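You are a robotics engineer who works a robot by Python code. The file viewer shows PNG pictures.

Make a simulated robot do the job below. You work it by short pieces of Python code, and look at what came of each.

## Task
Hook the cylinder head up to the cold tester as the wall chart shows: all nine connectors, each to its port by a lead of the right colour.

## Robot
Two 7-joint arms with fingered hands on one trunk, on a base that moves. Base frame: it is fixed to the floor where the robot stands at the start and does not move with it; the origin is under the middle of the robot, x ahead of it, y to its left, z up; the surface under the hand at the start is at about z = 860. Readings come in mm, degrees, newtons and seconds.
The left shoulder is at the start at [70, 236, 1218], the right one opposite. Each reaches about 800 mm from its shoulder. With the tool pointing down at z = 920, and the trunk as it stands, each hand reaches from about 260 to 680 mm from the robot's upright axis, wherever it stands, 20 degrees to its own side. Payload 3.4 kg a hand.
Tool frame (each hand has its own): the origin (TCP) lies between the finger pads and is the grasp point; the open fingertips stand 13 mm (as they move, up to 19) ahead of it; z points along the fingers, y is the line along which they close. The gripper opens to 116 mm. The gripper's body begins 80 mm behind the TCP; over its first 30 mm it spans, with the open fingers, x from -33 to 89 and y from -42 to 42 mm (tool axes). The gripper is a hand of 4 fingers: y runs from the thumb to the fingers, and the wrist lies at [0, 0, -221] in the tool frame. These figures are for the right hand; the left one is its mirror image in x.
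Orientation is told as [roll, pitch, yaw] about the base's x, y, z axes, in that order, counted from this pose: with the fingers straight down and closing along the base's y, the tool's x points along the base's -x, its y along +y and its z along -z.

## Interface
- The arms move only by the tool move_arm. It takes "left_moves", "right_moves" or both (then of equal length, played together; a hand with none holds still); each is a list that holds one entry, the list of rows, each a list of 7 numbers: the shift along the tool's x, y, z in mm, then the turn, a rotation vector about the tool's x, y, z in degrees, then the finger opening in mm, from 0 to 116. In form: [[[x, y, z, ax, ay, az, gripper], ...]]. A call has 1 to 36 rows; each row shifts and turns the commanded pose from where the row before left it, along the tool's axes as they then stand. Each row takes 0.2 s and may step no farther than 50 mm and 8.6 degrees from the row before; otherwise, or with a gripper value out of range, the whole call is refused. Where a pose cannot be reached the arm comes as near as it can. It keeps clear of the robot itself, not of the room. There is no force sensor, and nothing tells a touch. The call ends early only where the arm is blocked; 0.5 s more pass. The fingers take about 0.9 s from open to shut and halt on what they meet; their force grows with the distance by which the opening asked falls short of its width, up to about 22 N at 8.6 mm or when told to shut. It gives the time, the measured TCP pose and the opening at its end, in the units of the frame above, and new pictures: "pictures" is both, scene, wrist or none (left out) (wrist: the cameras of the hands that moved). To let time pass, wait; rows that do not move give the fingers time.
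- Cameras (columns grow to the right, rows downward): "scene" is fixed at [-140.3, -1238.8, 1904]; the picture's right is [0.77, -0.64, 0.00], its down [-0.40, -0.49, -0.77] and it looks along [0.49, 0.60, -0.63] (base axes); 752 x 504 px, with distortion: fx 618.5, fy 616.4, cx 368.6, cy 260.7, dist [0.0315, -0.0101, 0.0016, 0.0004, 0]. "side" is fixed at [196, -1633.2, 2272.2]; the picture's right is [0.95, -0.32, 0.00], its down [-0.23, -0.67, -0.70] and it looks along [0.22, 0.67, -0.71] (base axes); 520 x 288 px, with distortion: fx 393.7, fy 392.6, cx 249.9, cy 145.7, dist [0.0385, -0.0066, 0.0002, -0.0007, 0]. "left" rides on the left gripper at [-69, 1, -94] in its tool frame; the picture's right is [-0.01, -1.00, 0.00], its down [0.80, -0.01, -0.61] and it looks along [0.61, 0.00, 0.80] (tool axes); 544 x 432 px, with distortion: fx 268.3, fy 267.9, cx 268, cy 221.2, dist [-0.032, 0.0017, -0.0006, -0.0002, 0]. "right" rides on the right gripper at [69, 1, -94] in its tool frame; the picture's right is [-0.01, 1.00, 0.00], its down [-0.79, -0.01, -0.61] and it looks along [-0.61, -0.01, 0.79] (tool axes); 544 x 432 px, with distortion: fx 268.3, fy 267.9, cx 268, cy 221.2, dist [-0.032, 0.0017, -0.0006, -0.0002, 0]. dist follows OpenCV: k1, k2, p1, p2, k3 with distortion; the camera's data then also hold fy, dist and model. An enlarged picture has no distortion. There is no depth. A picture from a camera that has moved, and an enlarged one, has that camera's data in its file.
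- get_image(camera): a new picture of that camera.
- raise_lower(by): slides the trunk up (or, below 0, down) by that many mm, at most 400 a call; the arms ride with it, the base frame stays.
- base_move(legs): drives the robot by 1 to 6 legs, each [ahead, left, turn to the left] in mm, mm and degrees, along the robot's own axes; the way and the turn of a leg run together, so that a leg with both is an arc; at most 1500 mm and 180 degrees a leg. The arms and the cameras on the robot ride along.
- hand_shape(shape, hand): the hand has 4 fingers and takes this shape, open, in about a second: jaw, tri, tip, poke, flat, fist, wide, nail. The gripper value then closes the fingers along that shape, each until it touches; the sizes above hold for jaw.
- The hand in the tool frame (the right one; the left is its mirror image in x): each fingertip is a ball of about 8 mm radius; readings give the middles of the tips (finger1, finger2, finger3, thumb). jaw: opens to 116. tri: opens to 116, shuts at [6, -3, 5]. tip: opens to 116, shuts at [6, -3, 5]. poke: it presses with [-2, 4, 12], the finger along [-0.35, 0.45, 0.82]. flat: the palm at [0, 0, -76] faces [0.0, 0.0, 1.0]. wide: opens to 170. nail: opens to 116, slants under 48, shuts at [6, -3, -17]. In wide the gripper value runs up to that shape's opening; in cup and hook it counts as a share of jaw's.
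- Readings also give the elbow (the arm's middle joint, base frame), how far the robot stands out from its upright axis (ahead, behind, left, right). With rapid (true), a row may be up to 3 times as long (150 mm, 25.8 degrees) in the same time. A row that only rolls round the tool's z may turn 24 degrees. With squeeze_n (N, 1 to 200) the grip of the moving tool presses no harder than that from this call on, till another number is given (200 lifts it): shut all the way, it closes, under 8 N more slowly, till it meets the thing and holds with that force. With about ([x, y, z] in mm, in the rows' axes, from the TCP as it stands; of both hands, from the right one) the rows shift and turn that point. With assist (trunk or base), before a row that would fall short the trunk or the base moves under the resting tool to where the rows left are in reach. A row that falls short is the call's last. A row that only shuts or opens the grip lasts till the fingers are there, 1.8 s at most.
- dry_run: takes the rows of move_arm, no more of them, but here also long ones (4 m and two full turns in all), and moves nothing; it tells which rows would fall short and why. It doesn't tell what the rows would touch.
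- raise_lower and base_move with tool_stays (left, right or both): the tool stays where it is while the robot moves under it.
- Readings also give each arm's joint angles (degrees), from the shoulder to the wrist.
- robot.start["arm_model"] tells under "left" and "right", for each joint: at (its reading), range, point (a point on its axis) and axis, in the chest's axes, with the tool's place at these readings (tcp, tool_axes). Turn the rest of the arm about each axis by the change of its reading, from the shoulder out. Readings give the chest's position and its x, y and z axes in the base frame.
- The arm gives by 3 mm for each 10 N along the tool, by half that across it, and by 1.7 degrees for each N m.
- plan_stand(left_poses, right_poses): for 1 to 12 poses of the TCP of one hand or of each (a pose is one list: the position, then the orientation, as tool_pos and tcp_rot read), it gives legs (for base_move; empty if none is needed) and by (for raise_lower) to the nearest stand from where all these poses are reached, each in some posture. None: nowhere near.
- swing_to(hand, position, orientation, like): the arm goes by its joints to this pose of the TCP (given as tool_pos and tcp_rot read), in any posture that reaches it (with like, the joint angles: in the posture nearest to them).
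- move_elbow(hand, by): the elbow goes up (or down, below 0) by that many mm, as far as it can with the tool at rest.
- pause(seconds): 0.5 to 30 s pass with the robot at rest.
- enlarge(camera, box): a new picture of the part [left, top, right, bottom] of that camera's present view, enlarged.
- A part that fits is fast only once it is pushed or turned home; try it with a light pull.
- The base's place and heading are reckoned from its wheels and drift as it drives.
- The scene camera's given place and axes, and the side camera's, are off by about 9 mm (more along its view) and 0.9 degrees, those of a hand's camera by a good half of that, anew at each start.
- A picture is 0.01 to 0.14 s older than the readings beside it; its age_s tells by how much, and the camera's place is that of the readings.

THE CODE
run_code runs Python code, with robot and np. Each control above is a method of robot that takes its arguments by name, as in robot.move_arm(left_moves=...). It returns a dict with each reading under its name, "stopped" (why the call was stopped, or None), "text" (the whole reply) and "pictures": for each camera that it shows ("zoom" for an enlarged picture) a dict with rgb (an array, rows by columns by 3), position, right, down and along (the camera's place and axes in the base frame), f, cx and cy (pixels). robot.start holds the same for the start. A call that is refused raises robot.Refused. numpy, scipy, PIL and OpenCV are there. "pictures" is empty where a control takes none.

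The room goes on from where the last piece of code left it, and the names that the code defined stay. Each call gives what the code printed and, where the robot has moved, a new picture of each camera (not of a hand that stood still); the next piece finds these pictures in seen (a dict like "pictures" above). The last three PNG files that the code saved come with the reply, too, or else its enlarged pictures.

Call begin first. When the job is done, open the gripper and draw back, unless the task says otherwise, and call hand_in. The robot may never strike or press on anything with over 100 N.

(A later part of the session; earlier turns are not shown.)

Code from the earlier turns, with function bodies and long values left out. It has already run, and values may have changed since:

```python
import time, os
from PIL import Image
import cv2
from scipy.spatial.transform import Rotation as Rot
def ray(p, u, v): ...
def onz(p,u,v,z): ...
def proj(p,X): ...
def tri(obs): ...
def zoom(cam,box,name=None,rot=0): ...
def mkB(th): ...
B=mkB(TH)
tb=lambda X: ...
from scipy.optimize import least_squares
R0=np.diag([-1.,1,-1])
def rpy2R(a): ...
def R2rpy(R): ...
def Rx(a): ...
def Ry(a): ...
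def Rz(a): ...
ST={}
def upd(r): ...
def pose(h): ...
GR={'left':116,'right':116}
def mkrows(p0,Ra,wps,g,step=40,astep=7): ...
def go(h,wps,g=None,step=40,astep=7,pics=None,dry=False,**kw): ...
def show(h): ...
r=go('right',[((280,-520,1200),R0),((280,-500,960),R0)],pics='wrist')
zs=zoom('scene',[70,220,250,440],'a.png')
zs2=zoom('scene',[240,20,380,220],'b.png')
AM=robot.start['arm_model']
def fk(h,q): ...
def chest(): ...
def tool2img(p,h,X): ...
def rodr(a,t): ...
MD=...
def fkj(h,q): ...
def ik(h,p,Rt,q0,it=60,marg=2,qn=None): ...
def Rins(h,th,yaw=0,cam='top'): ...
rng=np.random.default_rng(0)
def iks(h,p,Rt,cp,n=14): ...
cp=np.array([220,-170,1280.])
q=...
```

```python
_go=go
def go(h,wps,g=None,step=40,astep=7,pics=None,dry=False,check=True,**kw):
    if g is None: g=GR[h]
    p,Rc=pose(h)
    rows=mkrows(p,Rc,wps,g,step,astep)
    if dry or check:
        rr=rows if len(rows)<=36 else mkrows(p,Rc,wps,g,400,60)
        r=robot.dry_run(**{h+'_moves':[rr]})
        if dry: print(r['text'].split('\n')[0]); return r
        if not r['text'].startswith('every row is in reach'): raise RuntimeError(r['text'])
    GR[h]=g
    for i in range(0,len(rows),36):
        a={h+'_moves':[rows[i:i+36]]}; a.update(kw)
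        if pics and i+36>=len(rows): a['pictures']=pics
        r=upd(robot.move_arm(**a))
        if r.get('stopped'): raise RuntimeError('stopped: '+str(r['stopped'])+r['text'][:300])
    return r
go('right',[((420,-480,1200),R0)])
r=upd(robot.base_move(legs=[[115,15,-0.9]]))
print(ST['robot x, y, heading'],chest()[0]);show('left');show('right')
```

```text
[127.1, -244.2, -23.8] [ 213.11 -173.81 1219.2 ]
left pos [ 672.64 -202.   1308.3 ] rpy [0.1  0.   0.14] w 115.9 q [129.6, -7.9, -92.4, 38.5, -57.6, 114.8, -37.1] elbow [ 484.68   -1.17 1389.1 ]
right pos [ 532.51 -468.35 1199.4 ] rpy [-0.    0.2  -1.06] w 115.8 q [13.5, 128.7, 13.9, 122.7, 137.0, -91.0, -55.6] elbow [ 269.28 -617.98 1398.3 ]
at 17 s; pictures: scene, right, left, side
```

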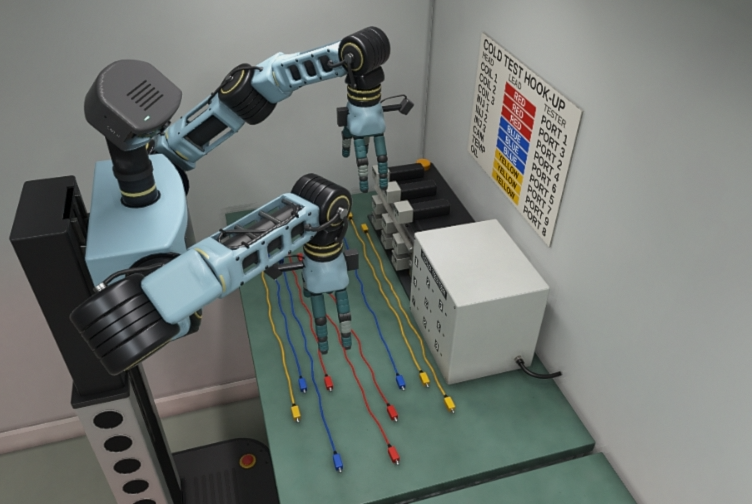

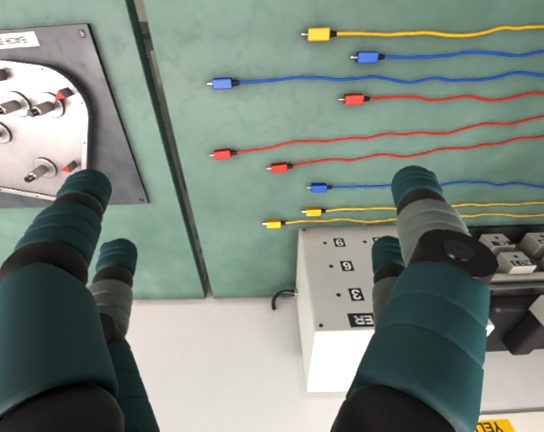

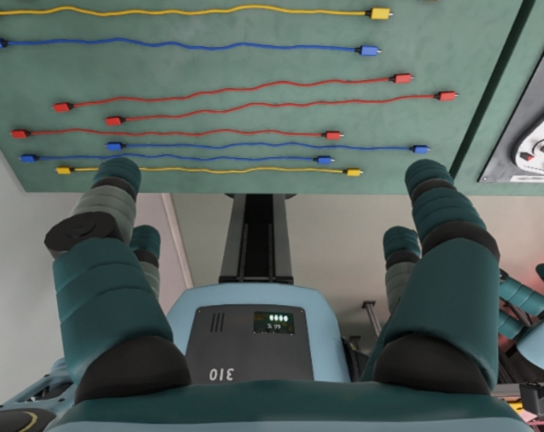

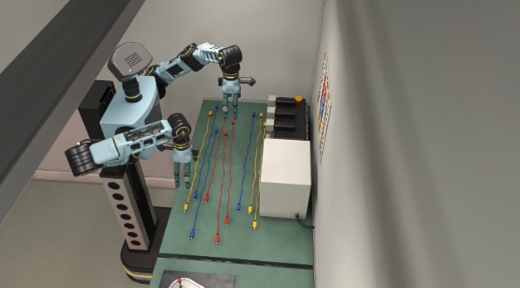

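```python
SN={}
def tobench(p):
    q=dict(p)
    for k in('position','right','down','along'): q[k]=B.T@np.array(p[k],float)
    return q
def snap(h,name,boxes=(),save=None,rot=0):
    r=robot.get_image(camera=h)
    p=tobench(r['pictures'][h]);p['tcp']=pose(h);p['hand']=h;p['q']=ST[h+'_joint angles']
    p['z']=[tobench(zoom(h,b)) for b in boxes]
    SN[name]=p
    if save: Image.fromarray(cv2.resize(p['rgb'],None,fx=2,fy=2,interpolation=cv2.INTER_CUBIC)).rotate(rot).save(save)
    return p
go('left',[((600,60,1260),R0)])
go('right',[((600,-310,1100),Rins('right',15,0,'back')),((640,-300,1000),Rins('right',25,0,'back'))])
show('left');show('right')
p=snap('right','t1',[(140,100,400,306)])
Image.fromarray(p['z'][0]['rgb']).save('a.png')
print({k:v for k,v in p.items() if k not in('rgb','z')})
```

```text
left pos [ 598.97   60.89 1258.6 ] rpy [0.   0.1  0.14] w 115.9 q [138.5, 53.0, -100.8, 101.9, -54.9, 111.1, -37.1] elbow [ 410.23  263.99 1355.9 ]
right pos [ 641.06 -299.35  998.1 ] rpy [  0.3  -25.    -0.06] w 115.8 q [-52.6, 141.9, 49.4, 132.8, 73.8, -59.4, 5.8] elbow [ 476.82 -559.81 1343.6 ]
{'position': array([ 538.25, -299.33, 1052.9 ]), 'right': array([0.01, 1.  , 0.01]), 'down': array([ 0.46, -0.01,  0.89]), 'along': array([ 0.89, -0.  , -0.46]), 'f': 268.3, 'cx': 268.0, 'cy': 221.2, 'fy': 267.9, 'dist': array([-0.03,  0.  , -0.  , -0.  ,  0.  ]), 'model': 'radial', 'age_s': 0.038, 'tcp': (array([ 641.06, -299.35,  998.1 ]), array([[-0.91, -0.  ,  0.42],
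       [ 0.  ,  1.  ,  0.  ],
       [-0.42,  0.  , -0.91]])), 'hand': 'right', 'q': [-52.6, 141.9, 49.4, 132.8, 73.8, -59.4, 5.8]}
at 23 s; pictures: scene, right, left, side, a.png
```

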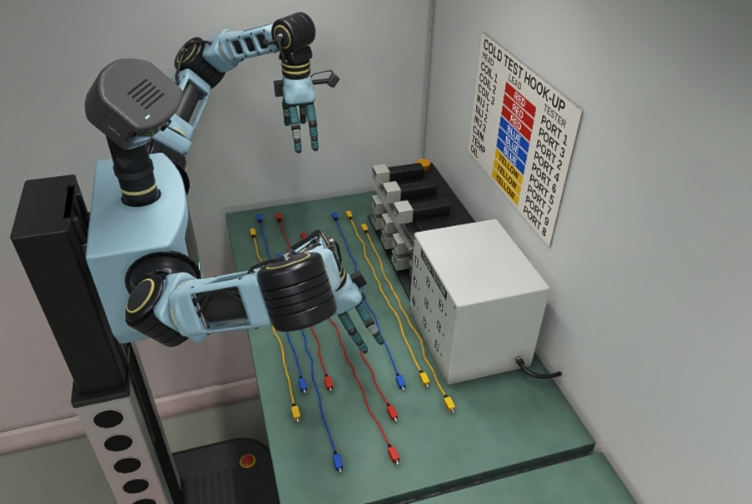

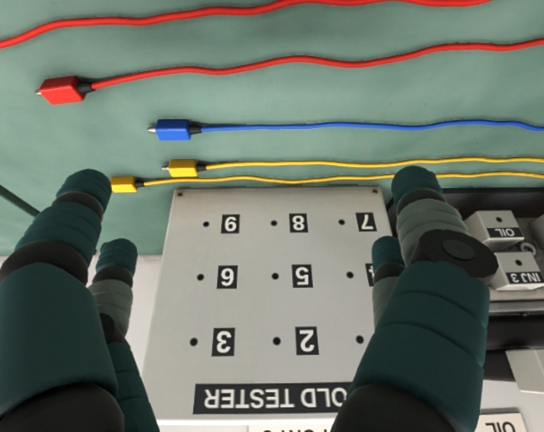

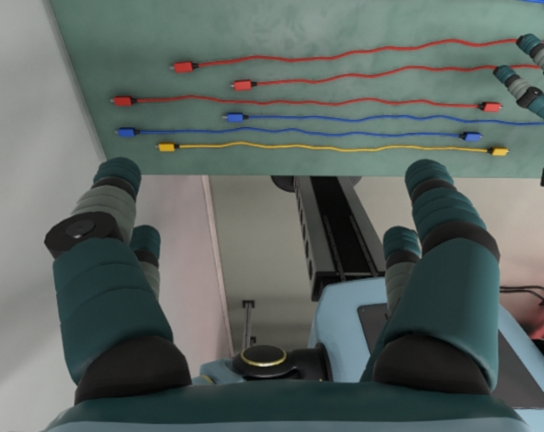

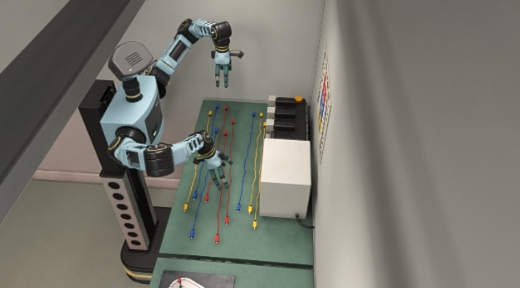

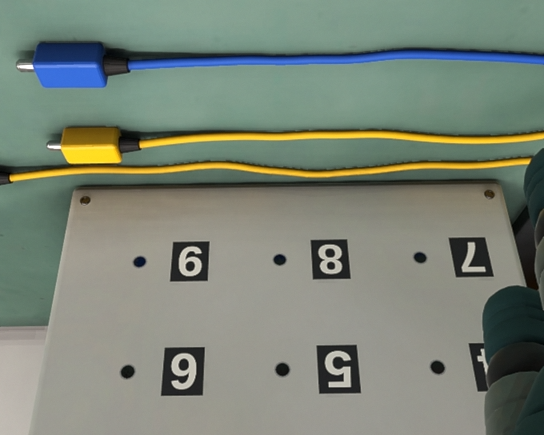

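```python
from scipy import ndimage as ndi
def zoomat(h,uv,k=6):
    W,H=(544,432) if h in('left','right') else (752,504)
    w,hh=W/k,H/k
    l=int(round(np.clip(uv[0]-w/2,0,W-w)));t=int(round(np.clip(uv[1]-hh/2,0,H-hh)))
    return tobench(zoom(h,[l,t,l+int(w),t+int(hh)]))
def z2uv(z,p,uv):   # raw pixel -> zoom pixel
    o,r=ray(p,*uv);return proj(z,o+r*100)[0]
def findhole(z,uv,rad,maxd=45):
    g=cv2.GaussianBlur(z['rgb'].astype(np.float32).mean(2),(0,0),1)
    u,v=int(uv[0]),int(uv[1]);R_=int(maxd+rad*1.5)
    y0,y1,x0,x1=max(0,v-R_),min(g.shape[0],v+R_),max(0,u-R_),min(g.shape[1],u+R_)
    if y1-y0<10 or x1-x0<10: return None
    s=g[y0:y1,x0:x1];bg=np.percentile(s,75);best=None
    lab,n=ndi.label(s<bg*0.62)
    for i in range(1,n+1):
        m=ndi.binary_fill_holes(lab==i);a=m.sum()
        if a<0.2*np.pi*rad**2 or a>2.2*np.pi*rad**2: continue
        if m[0].any() or m[-1].any() or m[:,0].any() or m[:,-1].any(): continue
        ring=ndi.binary_dilation(m,iterations=7)&~ndi.binary_dilation(m,iterations=4)
        th=(np.median(s[ring])+np.percentile(s[m],50))/2
        m2=ndi.binary_fill_holes((s<th)&ndi.binary_dilation(m,iterations=4))
        ys,xs=np.nonzero(m2);c=np.array([xs.mean()+x0,ys.mean()+y0])
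        ev=np.linalg.eigvalsh(np.cov(xs,ys));fill=m2.sum()/(4*np.pi*np.sqrt(ev.prod()))
        if fill<0.96: continue
        d=np.linalg.norm(c-uv)
        if d<maxd and(best is None or d<best[0]): best=(d,c,2*np.sqrt(ev))
    return None if best is None else best[1:]
def onu(p,u,v,U):
    o,r=ray(p,u,v); return o+r*(U-o[0])/r[0]
HP={}
p=SN['t1']
for n,uv in {9:(206,224),8:(274,223),7:(341,222),6:(200,277),5:(275,276),4:(350,275),3:(193,342),2:(276,341),1:(360,340)}.items():
    HP['P%d'%n]=onu(p,*uv,819)
print(HP, onz(p,175,188,860),onz(p,380,185,860))
OBS=[]
def obs_holes(h,name,names,maxd=60):
    p=snap(h,name);crops=[];got=[]
    for n in names:
        X=HP[n];d=(X-p['position'])@p['along']
        if d<30: continue
        uv=proj(p,X)[0]
        if not(10<uv[0]<534 and 10<uv[1]<422): continue
        z=zoomat(h,uv);c=proj(z,X)[0]
        f=findhole(z,c,z['f']*3.2/d,maxd)
        im=z['rgb'].copy()
        if f is not None:
            OBS.append(dict(snap=name,hand=h,pt=n,xy=np.array([(f[0][0]-z['cx'])/z['f'],(f[0][1]-z['cy'])/z['f']]),cam={k:z[k] for k in('position','right','down','along')},rad=f[1]*d/z['f']))
            cv2.drawMarker(im,tuple(int(round(x)) for x in f[0]),(255,0,0),0,15,1);got.append(n)
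        cv2.putText(im,n,(5,40),0,1.4,(0,255,0),2)
        crops.append(cv2.resize(im,(272,216)))
    print(name,got)
    return crops
def sheet(crops,fn,nc=5):
    if not crops: return
    crops=list(crops)
    while len(crops)%nc: crops.append(np.zeros_like(crops[0]))
    Image.fromarray(np.vstack([np.hstack(crops[i:i+nc]) for i in range(0,len(crops),nc)])).save(fn)
t0=time.time()
TP=['P%d'%i for i in range(1,10)]
c=obs_holes('right','t1',TP);sheet(c,'a.png');print(time.time()-t0,[o['rad'] for o in OBS])
```

```text
{'P9': array([ 819.  , -373.4 ,  908.62]), 'P8': array([ 819.  , -293.23,  908.25]), 'P7': array([ 819.  , -214.17,  907.9 ]), 'P6': array([ 819.  , -373.62,  972.45]), 'P5': array([ 819.  , -293.34,  972.06]), 'P4': array([ 819.  , -213.01,  972.  ]), 'P3': array([ 819.  , -373.7 , 1036.71]), 'P2': array([ 819.  , -293.64, 1036.24]), 'P1': array([ 819.  , -212.59, 1036.48])} [ 814.1  -416.17  860.  ] [ 812.42 -160.39  860.  ]
t1 ['P1', 'P2', 'P3', 'P4', 'P5', 'P6', 'P7', 'P8', 'P9']
5.963112115859985 [array([3.42, 4.04]), array([3.58, 3.84]), array([3.43, 3.96]), array([3.27, 3.8 ]), array([3.45, 3.59]), array([3.29, 3.72]), array([3.04, 3.67]), array([3.13, 3.58]), array([3.03, 3.63])]
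at 23 s; pictures: a.png
```

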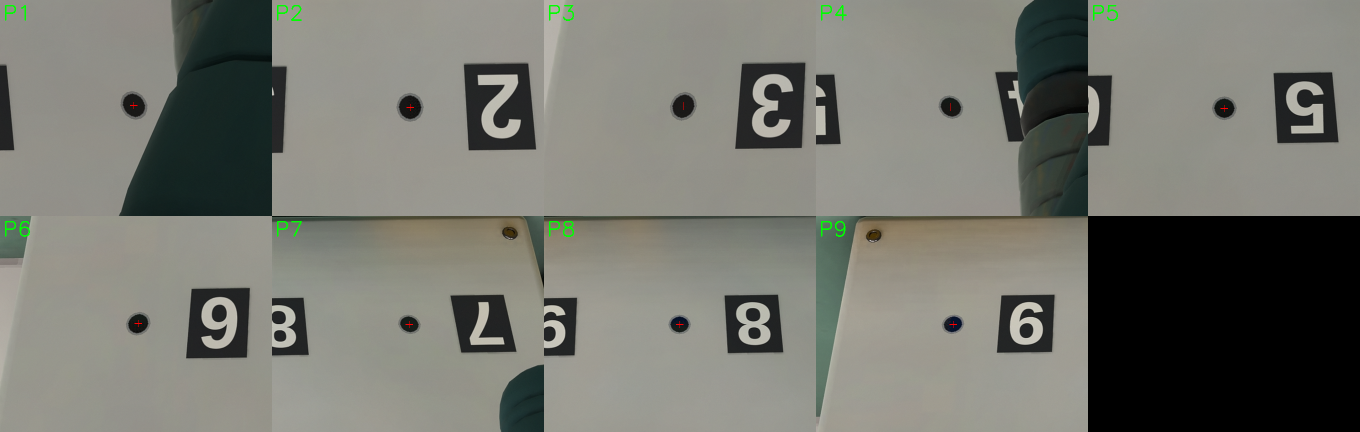

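```python
cs=[]
for i,(p_,th,yaw) in enumerate([((700,-370,980),20,25),((690,-240,990),20,-25),((720,-290,960),10,0)]):
    go('right',[(p_,Rins('right',th,yaw,'back'))])
    cs+=obs_holes('right','t%d'%(i+2),TP)
sheet(cs,'a.png',7)
go('right',[((660,-200,1000),Rins('right',20,10,'back')),((640,-40,990),Rins('right',22,12,'back'))])
show('right')
p=snap('right','h1',[(130,170,410,392)])
Image.fromarray(p['z'][0]['rgb']).rotate(180).save('b.png')
```

```text
t2 ['P4', 'P5', 'P7', 'P8', 'P9']
Traceback (most recent call last):
  File "code13", line 4, in <module>
    go('right',[(p_,Rins('right',th,yaw,'back'))])
    ~~^^^^^^^^^^^^^^^^^^^^^^^^^^^^^^^^^^^^^^^^^^^^
  File "code10", line 11, in go
    if not r['text'].startswith('every row is in reach'): raise RuntimeError(r['text'])
                                                          ^^^^^^^^^^^^^^^^^^^^^^^^^^^^^
RuntimeError: right hand would fall short: row 6, 7, 8 (row 6: joint 1, 2 at its end (1 is at the shoulder); short by 10.0 mm and 3.0 degrees; another posture of the arm reaches the last pose; with assist the robot looks for a place from which the rows are in reach)
right fingertips at the last pose, as now bent (base frame): [[574.0, -442.0, 978.0], [597.0, -469.0, 992.0], [498.0, -556.0, 992.0], [474.0, -529.0, 979.0]]
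at 24 s; pictures: scene, right, side, 057_zoom.png, 058_zoom.png, 059_zoom.png
```

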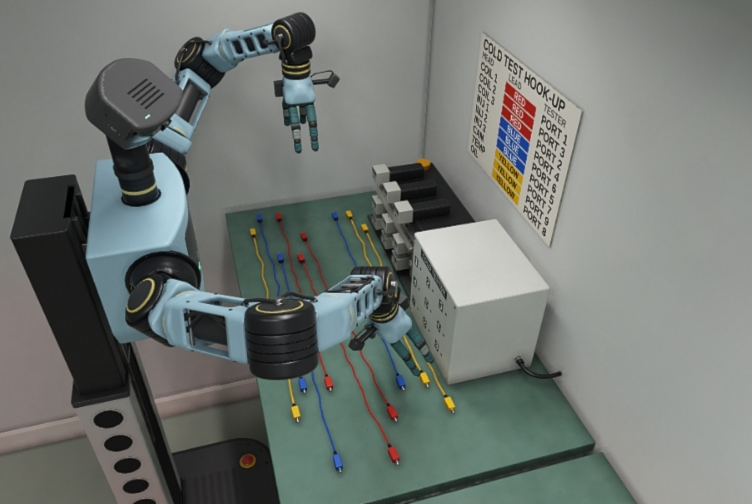

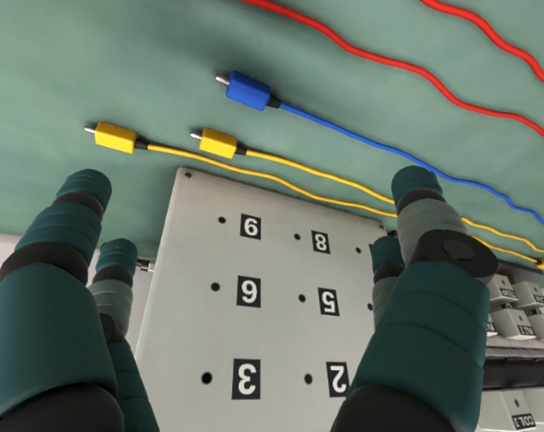

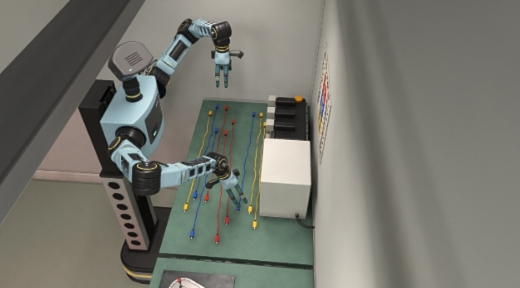

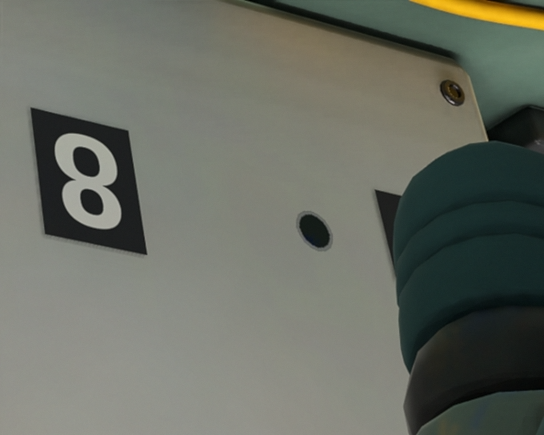

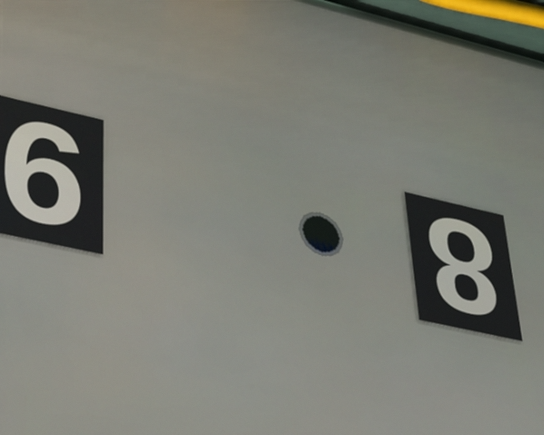

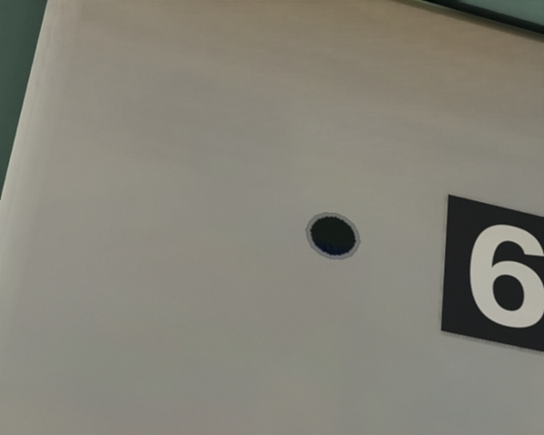

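```python
show('right')
go('right',[((660,-340,1020),Rins('right',20,15,'back'))])
r=upd(robot.move_elbow(hand='right',by=-170));show('right');print(chest()[0])
for i,(p_,th,yaw) in enumerate([((690,-240,990),20,-25),((720,-290,960),10,0)]):
    go('right',[(p_,Rins('right',th,yaw,'back'))]);show('right')
    cs+=obs_holes('right','t%d'%(i+3),TP,90)
sheet(cs,'a.png',7)
go('right',[((660,-200,1000),Rins('right',20,10,'back')),((640,-40,990),Rins('right',22,12,'back'))])
show('right')
p=snap('right','h1',[(130,170,410,392)])
Image.fromarray(p['z'][0]['rgb']).rotate(180).save('b.png')
```

```text
right pos [ 699.45 -371.01  979.9 ] rpy [  0.3  -19.9   24.84] w 115.8 q [-53.0, 128.3, 41.3, 118.0, 89.3, -47.5, -53.4] elbow [ 440.81 -609.08 1312.8 ]
right pos [ 658.01 -336.9  1020.7 ] rpy [ -0.6  -20.    15.44] w 115.8 q [-65.2, 123.1, 66.0, 128.2, 81.4, -68.5, -32.7] elbow [ 443.2  -622.22 1279.8 ]
[ 213.57 -172.63 1219.2 ]
Traceback (most recent call last):
  File "code14", line 6, in <module>
    go('right',[(p_,Rins('right',th,yaw,'back'))]);show('right')
    ~~^^^^^^^^^^^^^^^^^^^^^^^^^^^^^^^^^^^^^^^^^^^^
  File "code10", line 11, in go
    if not r['text'].startswith('every row is in reach'): raise RuntimeError(r['text'])
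                                                          ^^^^^^^^^^^^^^^^^^^^^^^^^^^^^
RuntimeError: right hand would fall short: row 5, 6 (row 5: joint 1, 2 at its end (1 is at the shoulder); short by 17.0 mm and 6.0 degrees; another posture of the arm reaches the last pose; with assist the robot looks for a place from which the rows are in reach)
right fingertips at the last pose, as now bent (base frame): [[575.0, -446.0, 979.0], [598.0, -473.0, 992.0], [499.0, -559.0, 992.0], [475.0, -532.0, 979.0]]
at 27 s; pictures: scene, right, side
```

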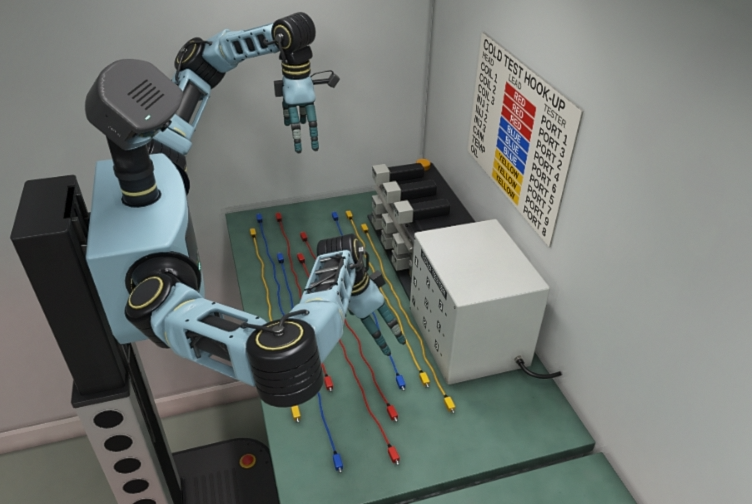

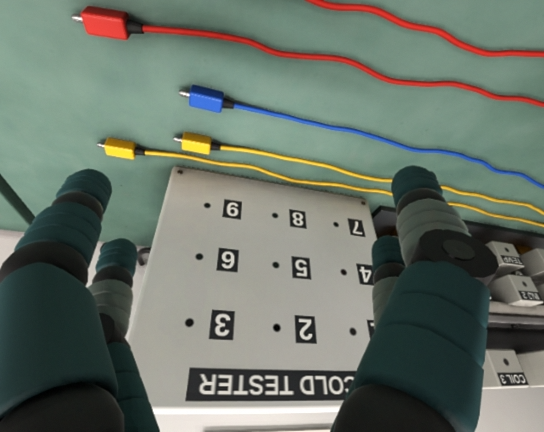

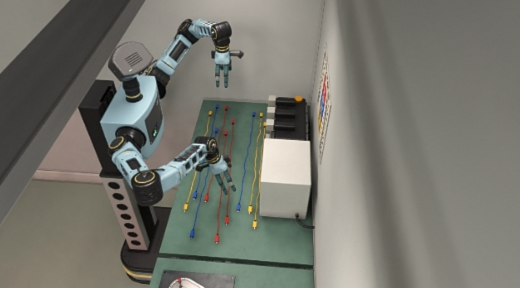

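```python
cs+=obs_holes('right','t3',TP,90)
upd(robot.raise_lower(by=80))
go('right',[((580,-470,1120),Rins('right',20,0,'back'))]);show('right')
def swing(h,p,Rt,like):
    r=upd(robot.swing_to(hand=h,position=[float(x) for x in B@np.array(p,float)],orientation=[float(x) for x in R2rpy(B@Rt)],like=[float(x) for x in like]));show(h);return r
def qfor(h,p,Rt,q0,qn=None):
    c,Rc=chest();q,e,P=ik(h,Rc.T@(np.array(p,float)-c),Rc.T@Rt,q0,qn=qn);print('ik',np.round(q),round(e,1),'elbow',np.round(c+Rc@P[3]));return q
q=qfor('right',(600,-450,1100),Rins('right',20,0,'back'),[90,60,-100,120,80,-70,-30])
swing('right',(600,-450,1100),Rins('right',20,0,'back'),q)
```

```text
t3 ['P1', 'P2', 'P3', 'P4', 'P5', 'P6', 'P7', 'P8', 'P9']
Traceback (most recent call last):
  File "code15", line 4, in <module>
    go('right',[((580,-470,1120),Rins('right',20,0,'back'))]);show('right')
    ~~^^^^^^^^^^^^^^^^^^^^^^^^^^^^^^^^^^^^^^^^^^^^^^^^^^^^^^^
  File "code10", line 11, in go
    if not r['text'].startswith('every row is in reach'): raise RuntimeError(r['text'])
                                                          ^^^^^^^^^^^^^^^^^^^^^^^^^^^^^
RuntimeError: right hand would fall short: row 4 (row 4: joint 4 at its end (1 is at the shoulder); short by 17.0 mm and 2.0 degrees; the last pose is in reach with the trunk moved by -50.0 mm; with assist the robot looks for a place from which the rows are in reach)
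right fingertips at the last pose, as now bent (base frame): [[352.0, -596.0, 1108.0], [384.0, -610.0, 1121.0], [331.0, -731.0, 1121.0], [298.0, -716.0, 1108.0]]
at 29 s; pictures: scene, right, left, side, 074_zoom.png, 075_zoom.png, 076_zoom.png
```

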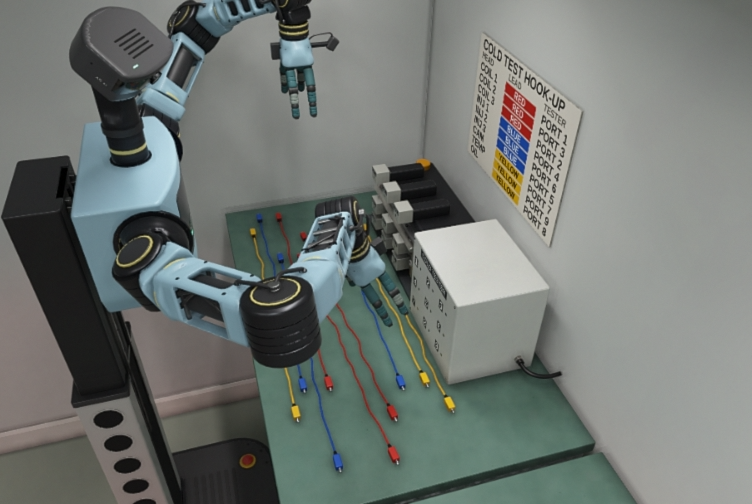

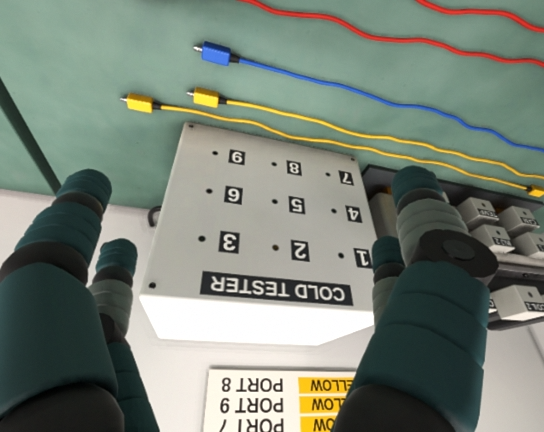

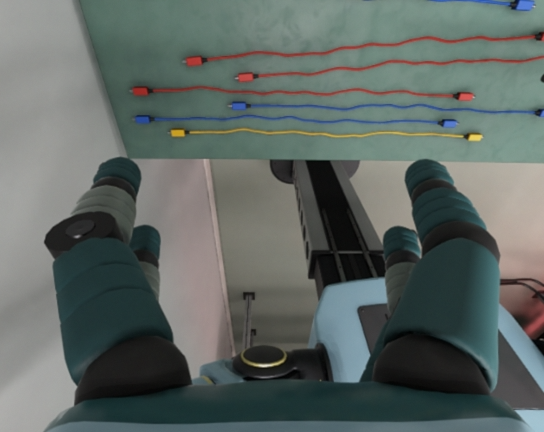

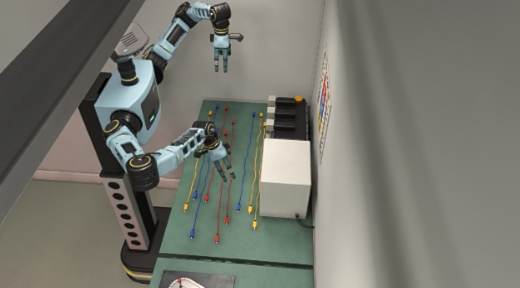

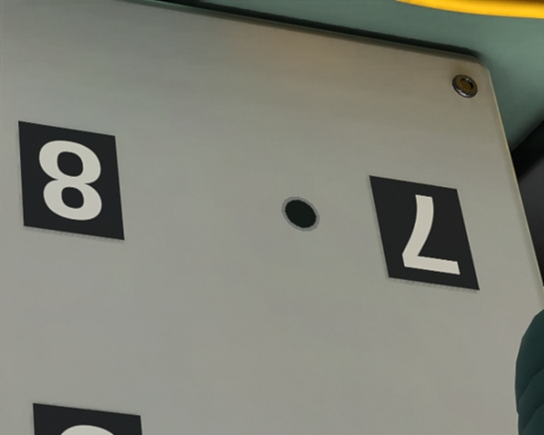

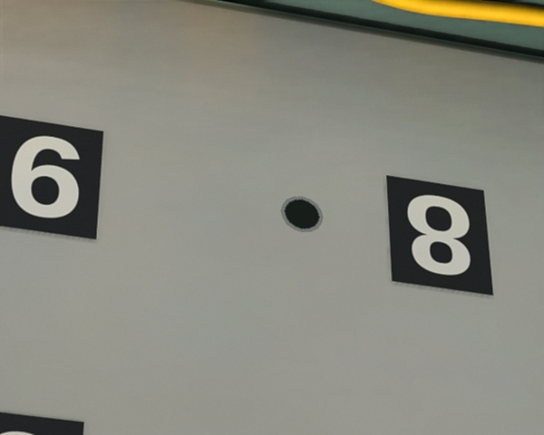

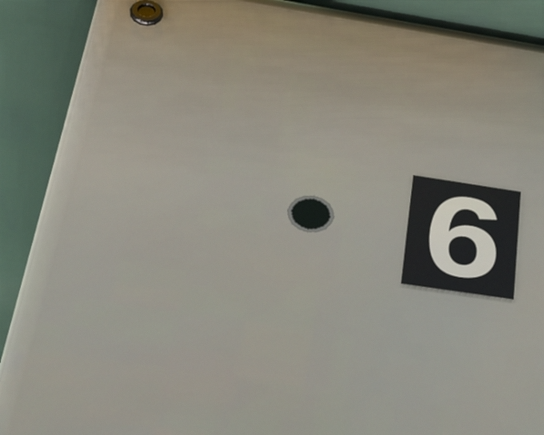

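```python
def swing(h,p,Rt,like):
    r=upd(robot.swing_to(hand=h,position=[float(x) for x in B@np.array(p,float)],orientation=[float(x) for x in R2rpy(B@Rt)],like=[float(x) for x in like]));show(h);return r
def qfor(h,p,Rt,q0,qn=None):
    c,Rc=chest();q,e,P=ik(h,Rc.T@(np.array(p,float)-c),Rc.T@Rt,q0,qn=qn);print('ik',np.round(q),round(e,1),'elbow',np.round(c+Rc@P[3]));return q
cs+=obs_holes('right','t4',TP,90)
go('right',[((650,-450,1200),Rins('right',20,0,'back'))]);show('right')
q=qfor('right',(650,-450,1200),Rins('right',20,0,'back'),[110,60,-100,120,80,-70,-30])
swing('right',(650,-450,1200),Rins('right',20,0,'back'),q)
go('right',[((690,-300,1230),Rins('right',45,5,'back'))]);show('right')
p=snap('right','chart',[(130,100,410,322)])
Image.fromarray(p['z'][0]['rgb']).rotate(180).save('b.png')
```

```text
t4 ['P1', 'P2', 'P3', 'P4', 'P5', 'P6', 'P7', 'P8', 'P9']
right pos [ 644.92 -449.72 1199.5 ] rpy [  0.4  -19.8   -0.36] w 115.8 q [-40.1, 105.3, 58.9, 127.3, 94.9, -83.6, -39.4] elbow [ 356.61 -667.52 1362.3 ]
ik [118.  76. -98. 126.  91. -89. -40.] 0.0 elbow [ 369. -665. 1341.]
right pos [ 650.21 -449.58 1200.4 ] rpy [  0.1  -19.7    0.14] w 115.8 q [113.6, 75.7, -92.6, 126.1, 91.4, -90.2, -39.5] elbow [ 371.43 -664.71 1334.8 ]
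right pos [ 688.9  -298.08 1230.5 ] rpy [ -0.   -45.2    4.74] w 115.8 q [111.9, 52.5, -92.3, 133.9, 65.8, -81.7, -10.6] elbow [ 455.85 -609.01 1370.3 ]
at 36 s; pictures: scene, right, side, b.png
```

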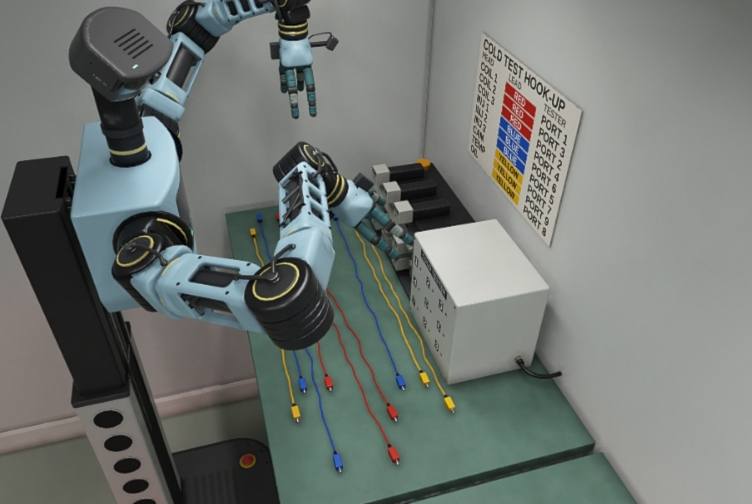

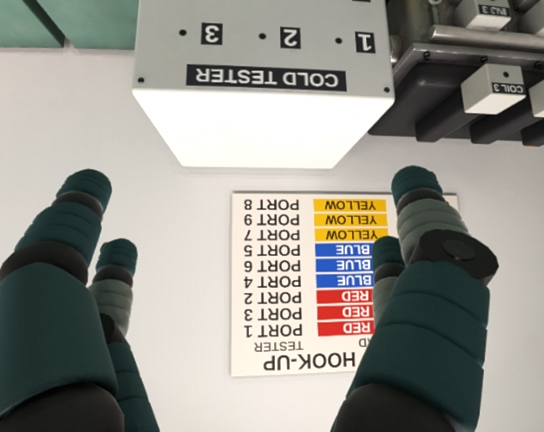

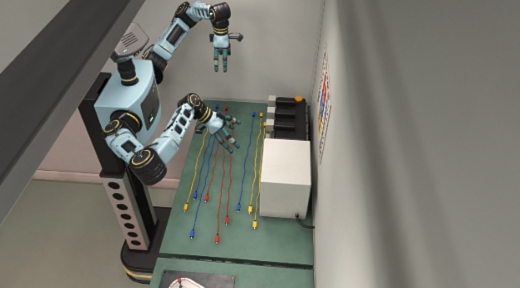

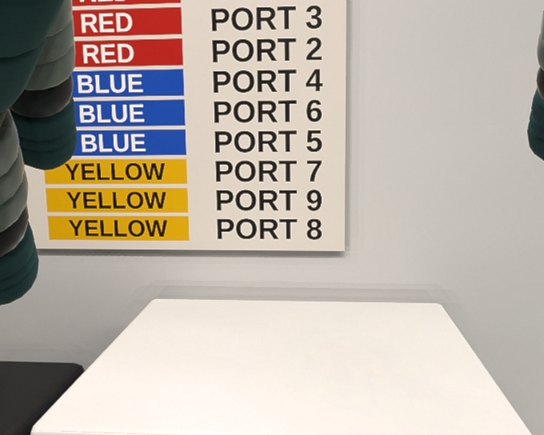

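```python
go('right',[((690,-230,1230),Rins('right',45,15,'back'))]);show('right')
p=snap('right','chart',[(160,170,430,384)])
Image.fromarray(p['z'][0]['rgb']).rotate(180).save('a.png')
go('right',[((680,-250,1000),Rins('right',20,-20,'back'))]);show('right')
cs=obs_holes('right','t5',TP,90)
go('right',[((660,-200,1000),Rins('right',20,10,'back')),((640,-40,990),Rins('right',22,12,'back'))])
show('right')
p=snap('right','h1',[(130,170,410,392)])
Image.fromarray(p['z'][0]['rgb']).rotate(180).save('b.png')
```

```text
right pos [ 690.64 -232.75 1227.8 ] rpy [ -0.3  -44.9   15.34] w 115.8 q [111.4, 43.1, -92.1, 129.2, 66.6, -76.6, -13.8] elbow [ 488.98 -572.81 1374.8 ]
right pos [ 680.55 -247.57 1002.7 ] rpy [ -0.   -20.2  -19.96] w 115.8 q [88.8, 27.3, -104.7, 108.5, 63.9, -81.0, 16.3] elbow [ 539.52 -505.9  1286.3 ]
t5 ['P2', 'P3', 'P4', 'P5', 'P6', 'P7', 'P8', 'P9']
right pos [640.13 -41.39 987.3 ] rpy [  0.2  -21.7   11.64] w 115.8 q [83.7, -4.9, -103.8, 87.6, 61.6, -74.5, -1.9] elbow [ 550.56 -356.63 1269.7 ]
at 43 s; pictures: scene, right, side, a.png, b.png
```

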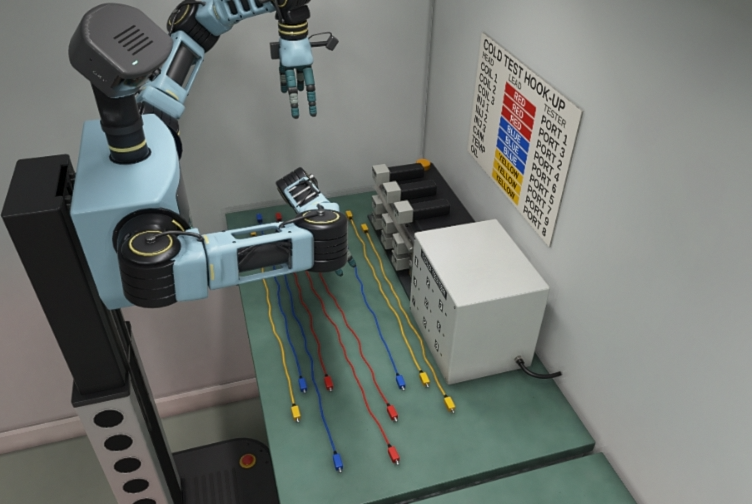

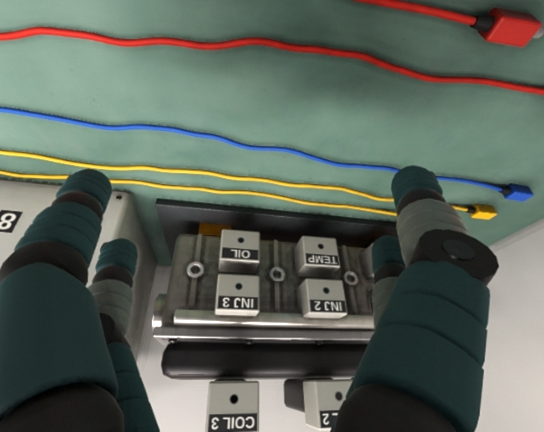

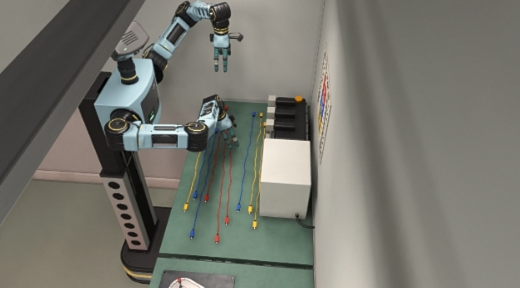

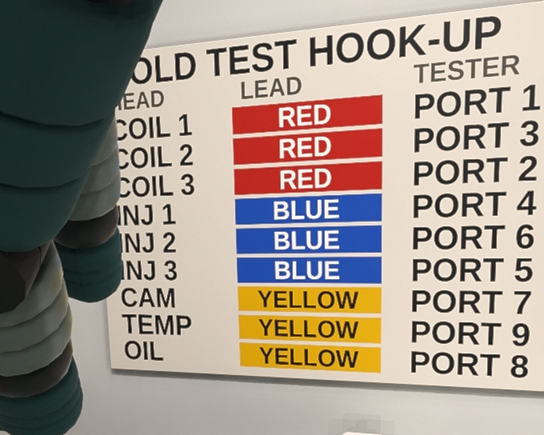

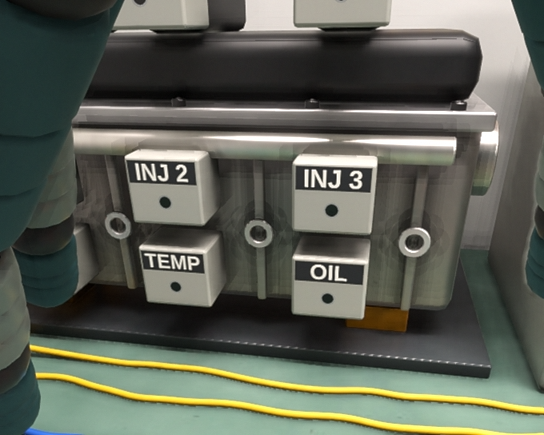

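```python
p=SN['h1']
for n,uv in {'OIL':(240,240),'TEMP':(319,246),'INJ3':(239,286),'INJ2':(325,291),'COIL3':(234,399),'COIL2':(338,396)}.items():
    HP[n]=onu(p,*uv,819);print(n,HP[n])
HN=['CAM','TEMP','OIL','INJ1','INJ2','INJ3','COIL1','COIL2','COIL3']
cs=obs_holes('right','h1',['OIL','TEMP','INJ3','INJ2','COIL3','COIL2'])
go('right',[((660,50,1010),Rins('right',22,5,'back'))]);show('right')
p=snap('right','h2',[(130,170,410,392)])
Image.fromarray(p['z'][0]['rgb']).rotate(180).save('b.png')
sheet(cs,'a.png',3)
```

```text
OIL [819.   -37.73 909.93]
TEMP [819.    57.85 909.48]
INJ3 [819.   -36.41 963.73]
INJ2 [819.    58.84 964.54]
COIL3 [ 819.    -36.33 1064.1 ]
COIL2 [ 819.     59.97 1063.82]
h1 ['OIL', 'TEMP', 'INJ3', 'INJ2', 'COIL3', 'COIL2']
Traceback (most recent call last):
  File "code18", line 7, in <module>
    go('right',[((660,50,1010),Rins('right',22,5,'back'))]);show('right')
    ~~^^^^^^^^^^^^^^^^^^^^^^^^^^^^^^^^^^^^^^^^^^^^^^^^^^^^^
  File "code10", line 11, in go
    if not r['text'].startswith('every row is in reach'): raise RuntimeError(r['text'])
                                                          ^^^^^^^^^^^^^^^^^^^^^^^^^^^^^
RuntimeError: right hand would fall short: row 3 (row 3: joint 2 at its end (1 is at the shoulder); short by 19.0 mm and 1.0 degrees; no clear posture reaches the last pose from here; it does with the base 71.0 mm ahead and 71.0 to the left; it does with the tool turned by [13.0, 7.0, 4.0] degrees about the base axes; with assist the robot looks for a place from which the rows are in reach)
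right fingertips at the last pose, as now bent (base frame): [[630.0, -152.0, 1000.0], [664.0, -164.0, 1014.0], [622.0, -289.0, 1014.0], [588.0, -278.0, 1000.0]]
at 43 s; pictures: scene, side, 123_zoom.png, 124_zoom.png, 125_zoom.png
```

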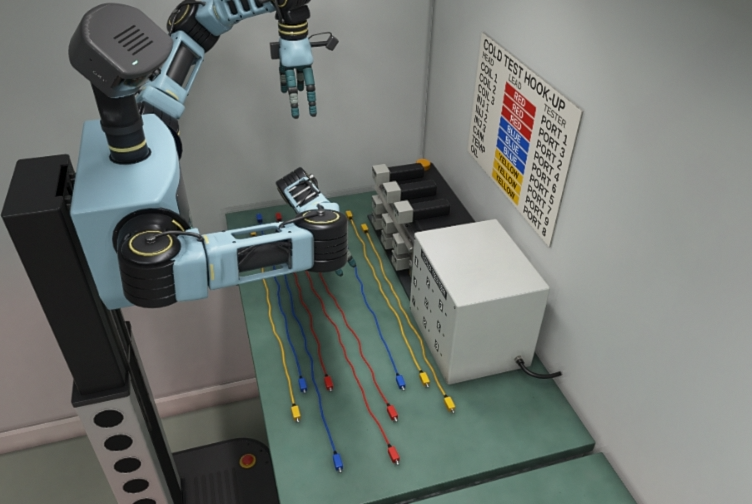

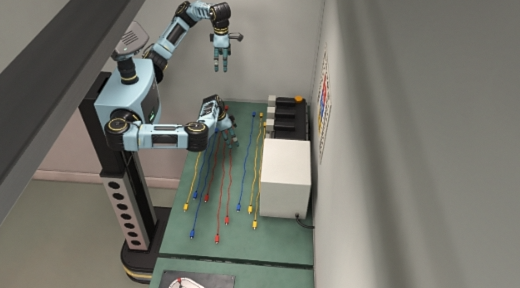

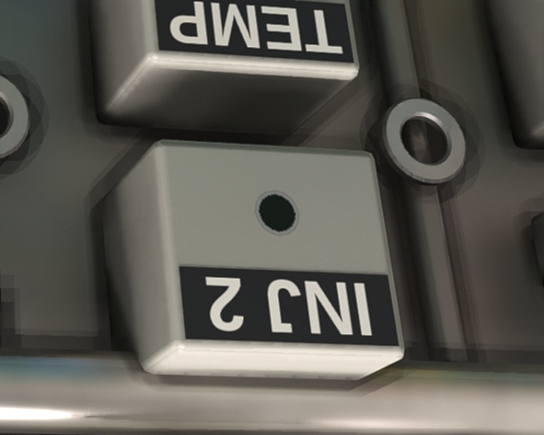

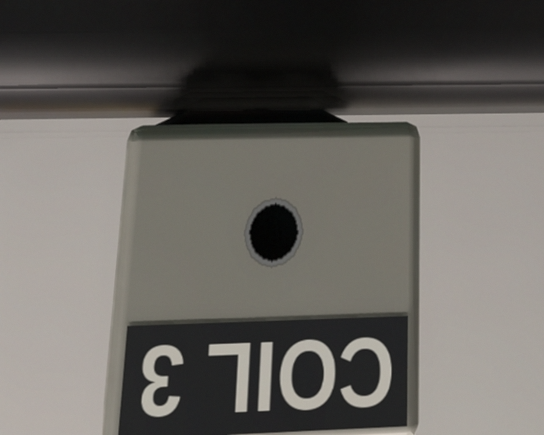

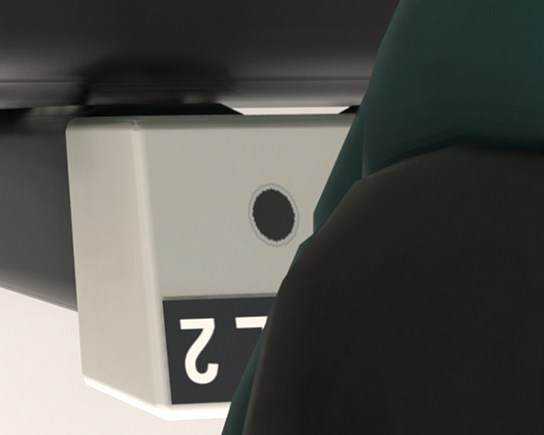

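```python
for a,b in [('CAM','TEMP'),('INJ1','INJ2'),('COIL1','COIL2')]: HP[a]=HP[b]+[0,96,0]
go('right',[((680,-10,1000),Rins('right',22,35,'back'))]);show('right')
cs=obs_holes('right','h2',HN,90)
go('right',[((690,-90,980),Rins('right',22,40,'back'))]);show('right')
cs+=obs_holes('right','h3',HN,90)
go('right',[((620,-150,1080),Rins('right',22,10,'back'))]);show('right')
cs+=obs_holes('right','h4',HN+TP,70)
sheet(cs,'a.png',8)
go('right',[((620,-450,1100),Rins('right',22,10,'back'))]);show('right')
```

```text
right pos [ 681.39   -9.27 1002.1 ] rpy [ -0.3  -22.2   35.14] w 115.8 q [83.9, -6.2, -101.2, 76.6, 67.8, -64.6, -35.3] elbow [ 546.75 -349.46 1269.9 ]
h2 ['CAM', 'TEMP', 'OIL', 'INJ1', 'INJ2', 'INJ3', 'COIL1', 'COIL2']
right pos [686.78 -90.58 976.9 ] rpy [  0.4  -22.    39.94] w 115.8 q [84.5, 10.8, -104.4, 91.3, 67.2, -58.8, -41.1] elbow [ 554.47 -431.6  1266.1 ]
h3 ['CAM', 'TEMP', 'OIL', 'INJ1', 'INJ2', 'INJ3', 'COIL2', 'COIL3']
right pos [ 622.28 -151.83 1081.5 ] rpy [ -0.4  -22.1   10.24] w 115.8 q [94.8, 18.6, -96.7, 116.7, 69.3, -83.4, 0.3] elbow [ 549.07 -470.24 1323.1 ]
h4 ['TEMP', 'OIL', 'INJ2', 'INJ3', 'COIL3', 'P1', 'P4', 'P5', 'P7', 'P8', 'P9']
right pos [ 620.72 -448.34 1098.9 ] rpy [  0.3  -22.    10.14] w 115.8 q [95.4, 87.9, -96.1, 138.2, 75.0, -72.6, -47.4] elbow [ 321.66 -679.72 1308.  ]
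at 49 s; pictures: scene, right, side
```

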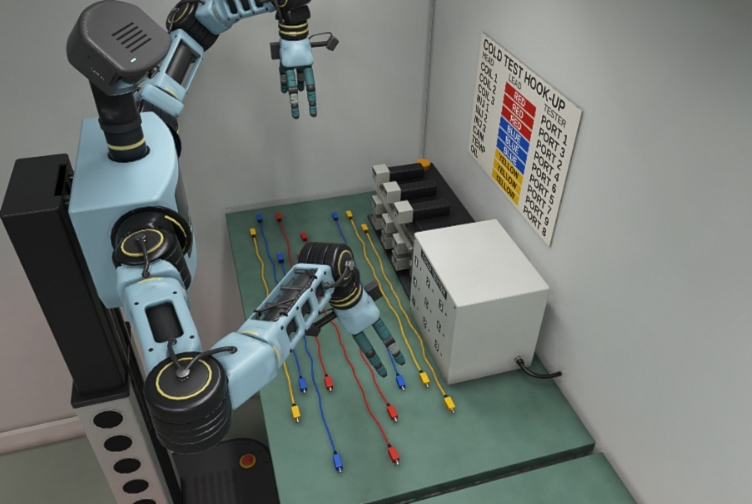

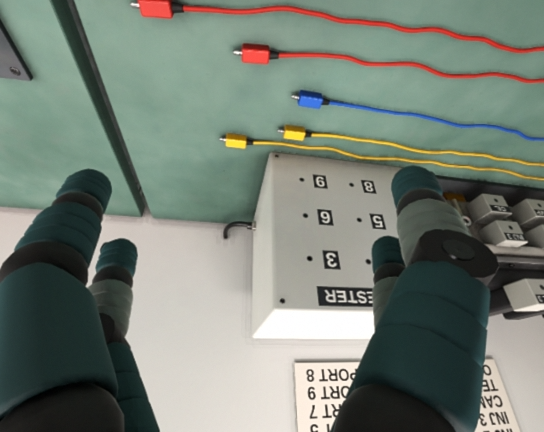

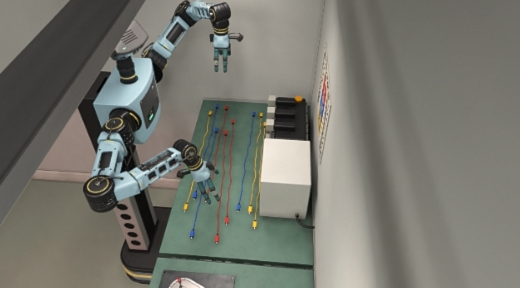

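```python
def camR(c):
    M=np.stack([c['right'],c['down'],c['along']],1);U,_,Vt=np.linalg.svd(M);return U@Vt
for n,p in SN.items():
    t,Rt=p['tcp'];print(n,Rt.T@(p['position']-t),np.degrees(Rot.from_matrix(Rt.T@camR(p)).as_rotvec()))
def bundle(OBS,sp=0.7,sr=0.15,verbose=True):
    sn=sorted({o['snap'] for o in OBS});pn=sorted({o['pt'] for o in OBS});hs=['left','right']
    si=np.array([sn.index(o['snap']) for o in OBS]);pi=np.array([pn.index(o['pt']) for o in OBS]);hi=np.array([hs.index(o['hand']) for o in OBS])
    C=np.array([o['cam']['position'] for o in OBS]);RC=np.array([camR(o['cam']) for o in OBS]);XY=np.array([o['xy'] for o in OBS])
    x0=np.r_[np.zeros(12),np.zeros(6*len(sn)),np.concatenate([HP[n] for n in pn])]
    def f(x):
        he=x[:12].reshape(2,6);ds=x[12:12+6*len(sn)].reshape(-1,6);P=x[12+6*len(sn):].reshape(-1,3)
        d=he[hi]+ds[si]
        Xc=np.einsum('nij,ni->nj',RC,P[pi]-C)-d[:,:3]
        Xc=Rot.from_rotvec(-np.radians(d[:,3:])).apply(Xc)
        e=(Xc[:,:2]/Xc[:,2:]-XY)*1600/0.7
        return np.r_[e.ravel(),(ds/[sp,sp,sp,sr,sr,sr]).ravel(),(he/[4,4,4,.5,.5,.5]).ravel()]
    s=least_squares(f,x0,loss='soft_l1',f_scale=3)
    x=s.x;e=f(x)[:2*len(OBS)].reshape(-1,2)*0.7
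    cov=np.linalg.inv(s.jac.T@s.jac)
    if verbose:
        print('rms px',np.sqrt((e**2).mean()),[(OBS[i]['snap'],OBS[i]['pt'],e[i]) for i in np.nonzero(np.abs(e).max(1)>2.5)[0]])
        print('he',x[:12].reshape(2,6),'\nsd',np.sqrt(np.diag(cov)[:12]))
        for n,d in zip(sn,x[12:12+6*len(sn)].reshape(-1,6)): print(n,d)
    return dict(zip(hs,x[:12].reshape(2,6))),dict(zip(pn,x[12+6*len(sn):].reshape(-1,3)))
HE,PP=bundle(OBS)
for n in TP+HN: print(n,PP[n])
```

```text
t1 [ 70.01   0.39 -93.11] [-29.11 -29.43  87.02]
t2 [ 69.69   0.07 -94.89] [-29.1  -29.64  86.92]
t3 [ 69.34   0.   -93.56] [-29.18 -29.38  87.05]
t4 [ 72.37   0.62 -93.18] [-29.2  -29.44  87.11]
chart [ 69.66   1.71 -95.12] [-29.25 -29.43  87.09]
t5 [ 71.14   1.54 -93.73] [-28.98 -29.47  87.  ]
h1 [ 68.78   0.65 -93.99] [-29.3  -29.43  87.06]
h2 [ 70.42   1.75 -92.47] [-29.29 -29.35  86.89]
h3 [ 68.13  -0.21 -94.18] [-29.1  -29.41  87.08]
h4 [ 68.89   2.09 -93.72] [-29.1  -29.47  87.04]
rms px 0.2430346641593632 []
he [[ 0.    0.    0.    0.    0.    0.  ]
 [ 6.65 -0.66 -0.95  0.23  0.27  0.07]] 
sd [4.   4.   4.   0.5  0.5  0.5  1.21 3.21 2.09 0.16 0.19 0.14]
h1 [ 0.05 -0.48 -0.04  0.1  -0.11 -0.05]
h2 [-0.46  0.25  0.19  0.02 -0.07 -0.  ]
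h3 [ 0.18  0.3  -0.1   0.    0.02  0.01]
h4 [-0.43 -0.13 -0.64 -0.07  0.01  0.01]
t1 [ 0.4   0.13 -0.03 -0.02  0.01 -0.03]
t2 [ 0.62 -0.72  0.42  0.07  0.04  0.04]
t3 [-0.84  0.09 -0.56 -0.03 -0.03  0.01]
t4 [ 0.4   0.57  0.01 -0.02  0.09 -0.03]
t5 [ 0.23 -0.05  0.73 -0.03  0.07  0.05]
P1 [ 799.76 -210.07 1036.37]
P2 [ 800.19 -285.18 1036.4 ]
P3 [ 800.66 -360.33 1036.43]
P4 [ 799.9  -210.12  976.27]
P5 [ 800.3  -285.23  976.33]
P6 [ 800.66 -360.34  976.36]
P7 [ 799.95 -210.16  916.18]
P8 [ 800.33 -285.28  916.25]
P9 [ 800.78 -360.38  916.28]
CAM [798.21 150.65 916.14]
TEMP [798.23  59.51 916.43]
OIL [798.5  -31.32 916.62]
INJ1 [797.92 150.39 967.15]
INJ2 [798.13  59.41 967.3 ]
INJ3 [798.62 -31.22 967.38]
COIL1 [1107.84  471.71 1060.98]
COIL2 [ 798.24   59.7  1061.09]
COIL3 [ 798.79  -30.98 1061.2 ]
at 49 s; pictures: none, as the robot has not moved
```

```python
HP.update(PP);HP['COIL1']=HP['COIL2']+HP['INJ1']-HP['INJ2']
def corr(p,h):
    q=dict(p);Rc=camR(p);d=HE[h]
    q['position']=p['position']+Rc@d[:3];Rn=Rc@Rot.from_rotvec(np.radians(d[3:])).as_matrix()
    q['right'],q['down'],q['along']=Rn.T
    return q
def look(h,X,k=6,name=None):
    p=tobench(robot.get_image(camera=h)['pictures'][h]);uv=proj(corr(p,h),X)[0]
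    z=zoomat(h,uv,k);zc=corr(z,h);zc['raw']={a:z[a] for a in('position','right','down','along')}
    if name: Image.fromarray(cv2.resize(z['rgb'],None,fx=2,fy=2,interpolation=cv2.INTER_CUBIC)).save(name)
    return zc
def settle():
    return upd(robot.pause(seconds=0.5))
X=np.array([660,-460,870.])
go('right',[((650,-460,930),Rins('right',-10,0,'back'))]);show('right');settle();show('right')
za=look('right',X,3.5,'a.png')
go('right',[((600,-470,915),Rins('right',15,0,'back'))]);settle();show('right')
zb=look('right',X,3.5,'b.png')
```

```text
right pos [ 648.45 -459.97  931.  ] rpy [ 0.1   9.9  -0.16] w 115.8 q [79.8, 57.0, -103.4, 95.3, 88.5, -76.3, -51.2] elbow [ 449.8  -621.83 1265.6 ]
right pos [ 649.02 -460.04  930.6 ] rpy [-0.    9.8  -0.16] w 115.8 q [79.8, 57.0, -103.4, 95.3, 88.3, -76.2, -51.2] elbow [ 449.8  -621.83 1265.6 ]
right pos [ 601.57 -471.62  914.6 ] rpy [ -0.1  -15.    -0.36] w 115.8 q [73.6, 78.3, -108.1, 125.2, 51.4, -56.6, -29.5] elbow [ 358.88 -670.45 1269.8 ]
at 53 s; pictures: scene, right, side, a.png, b.png
```

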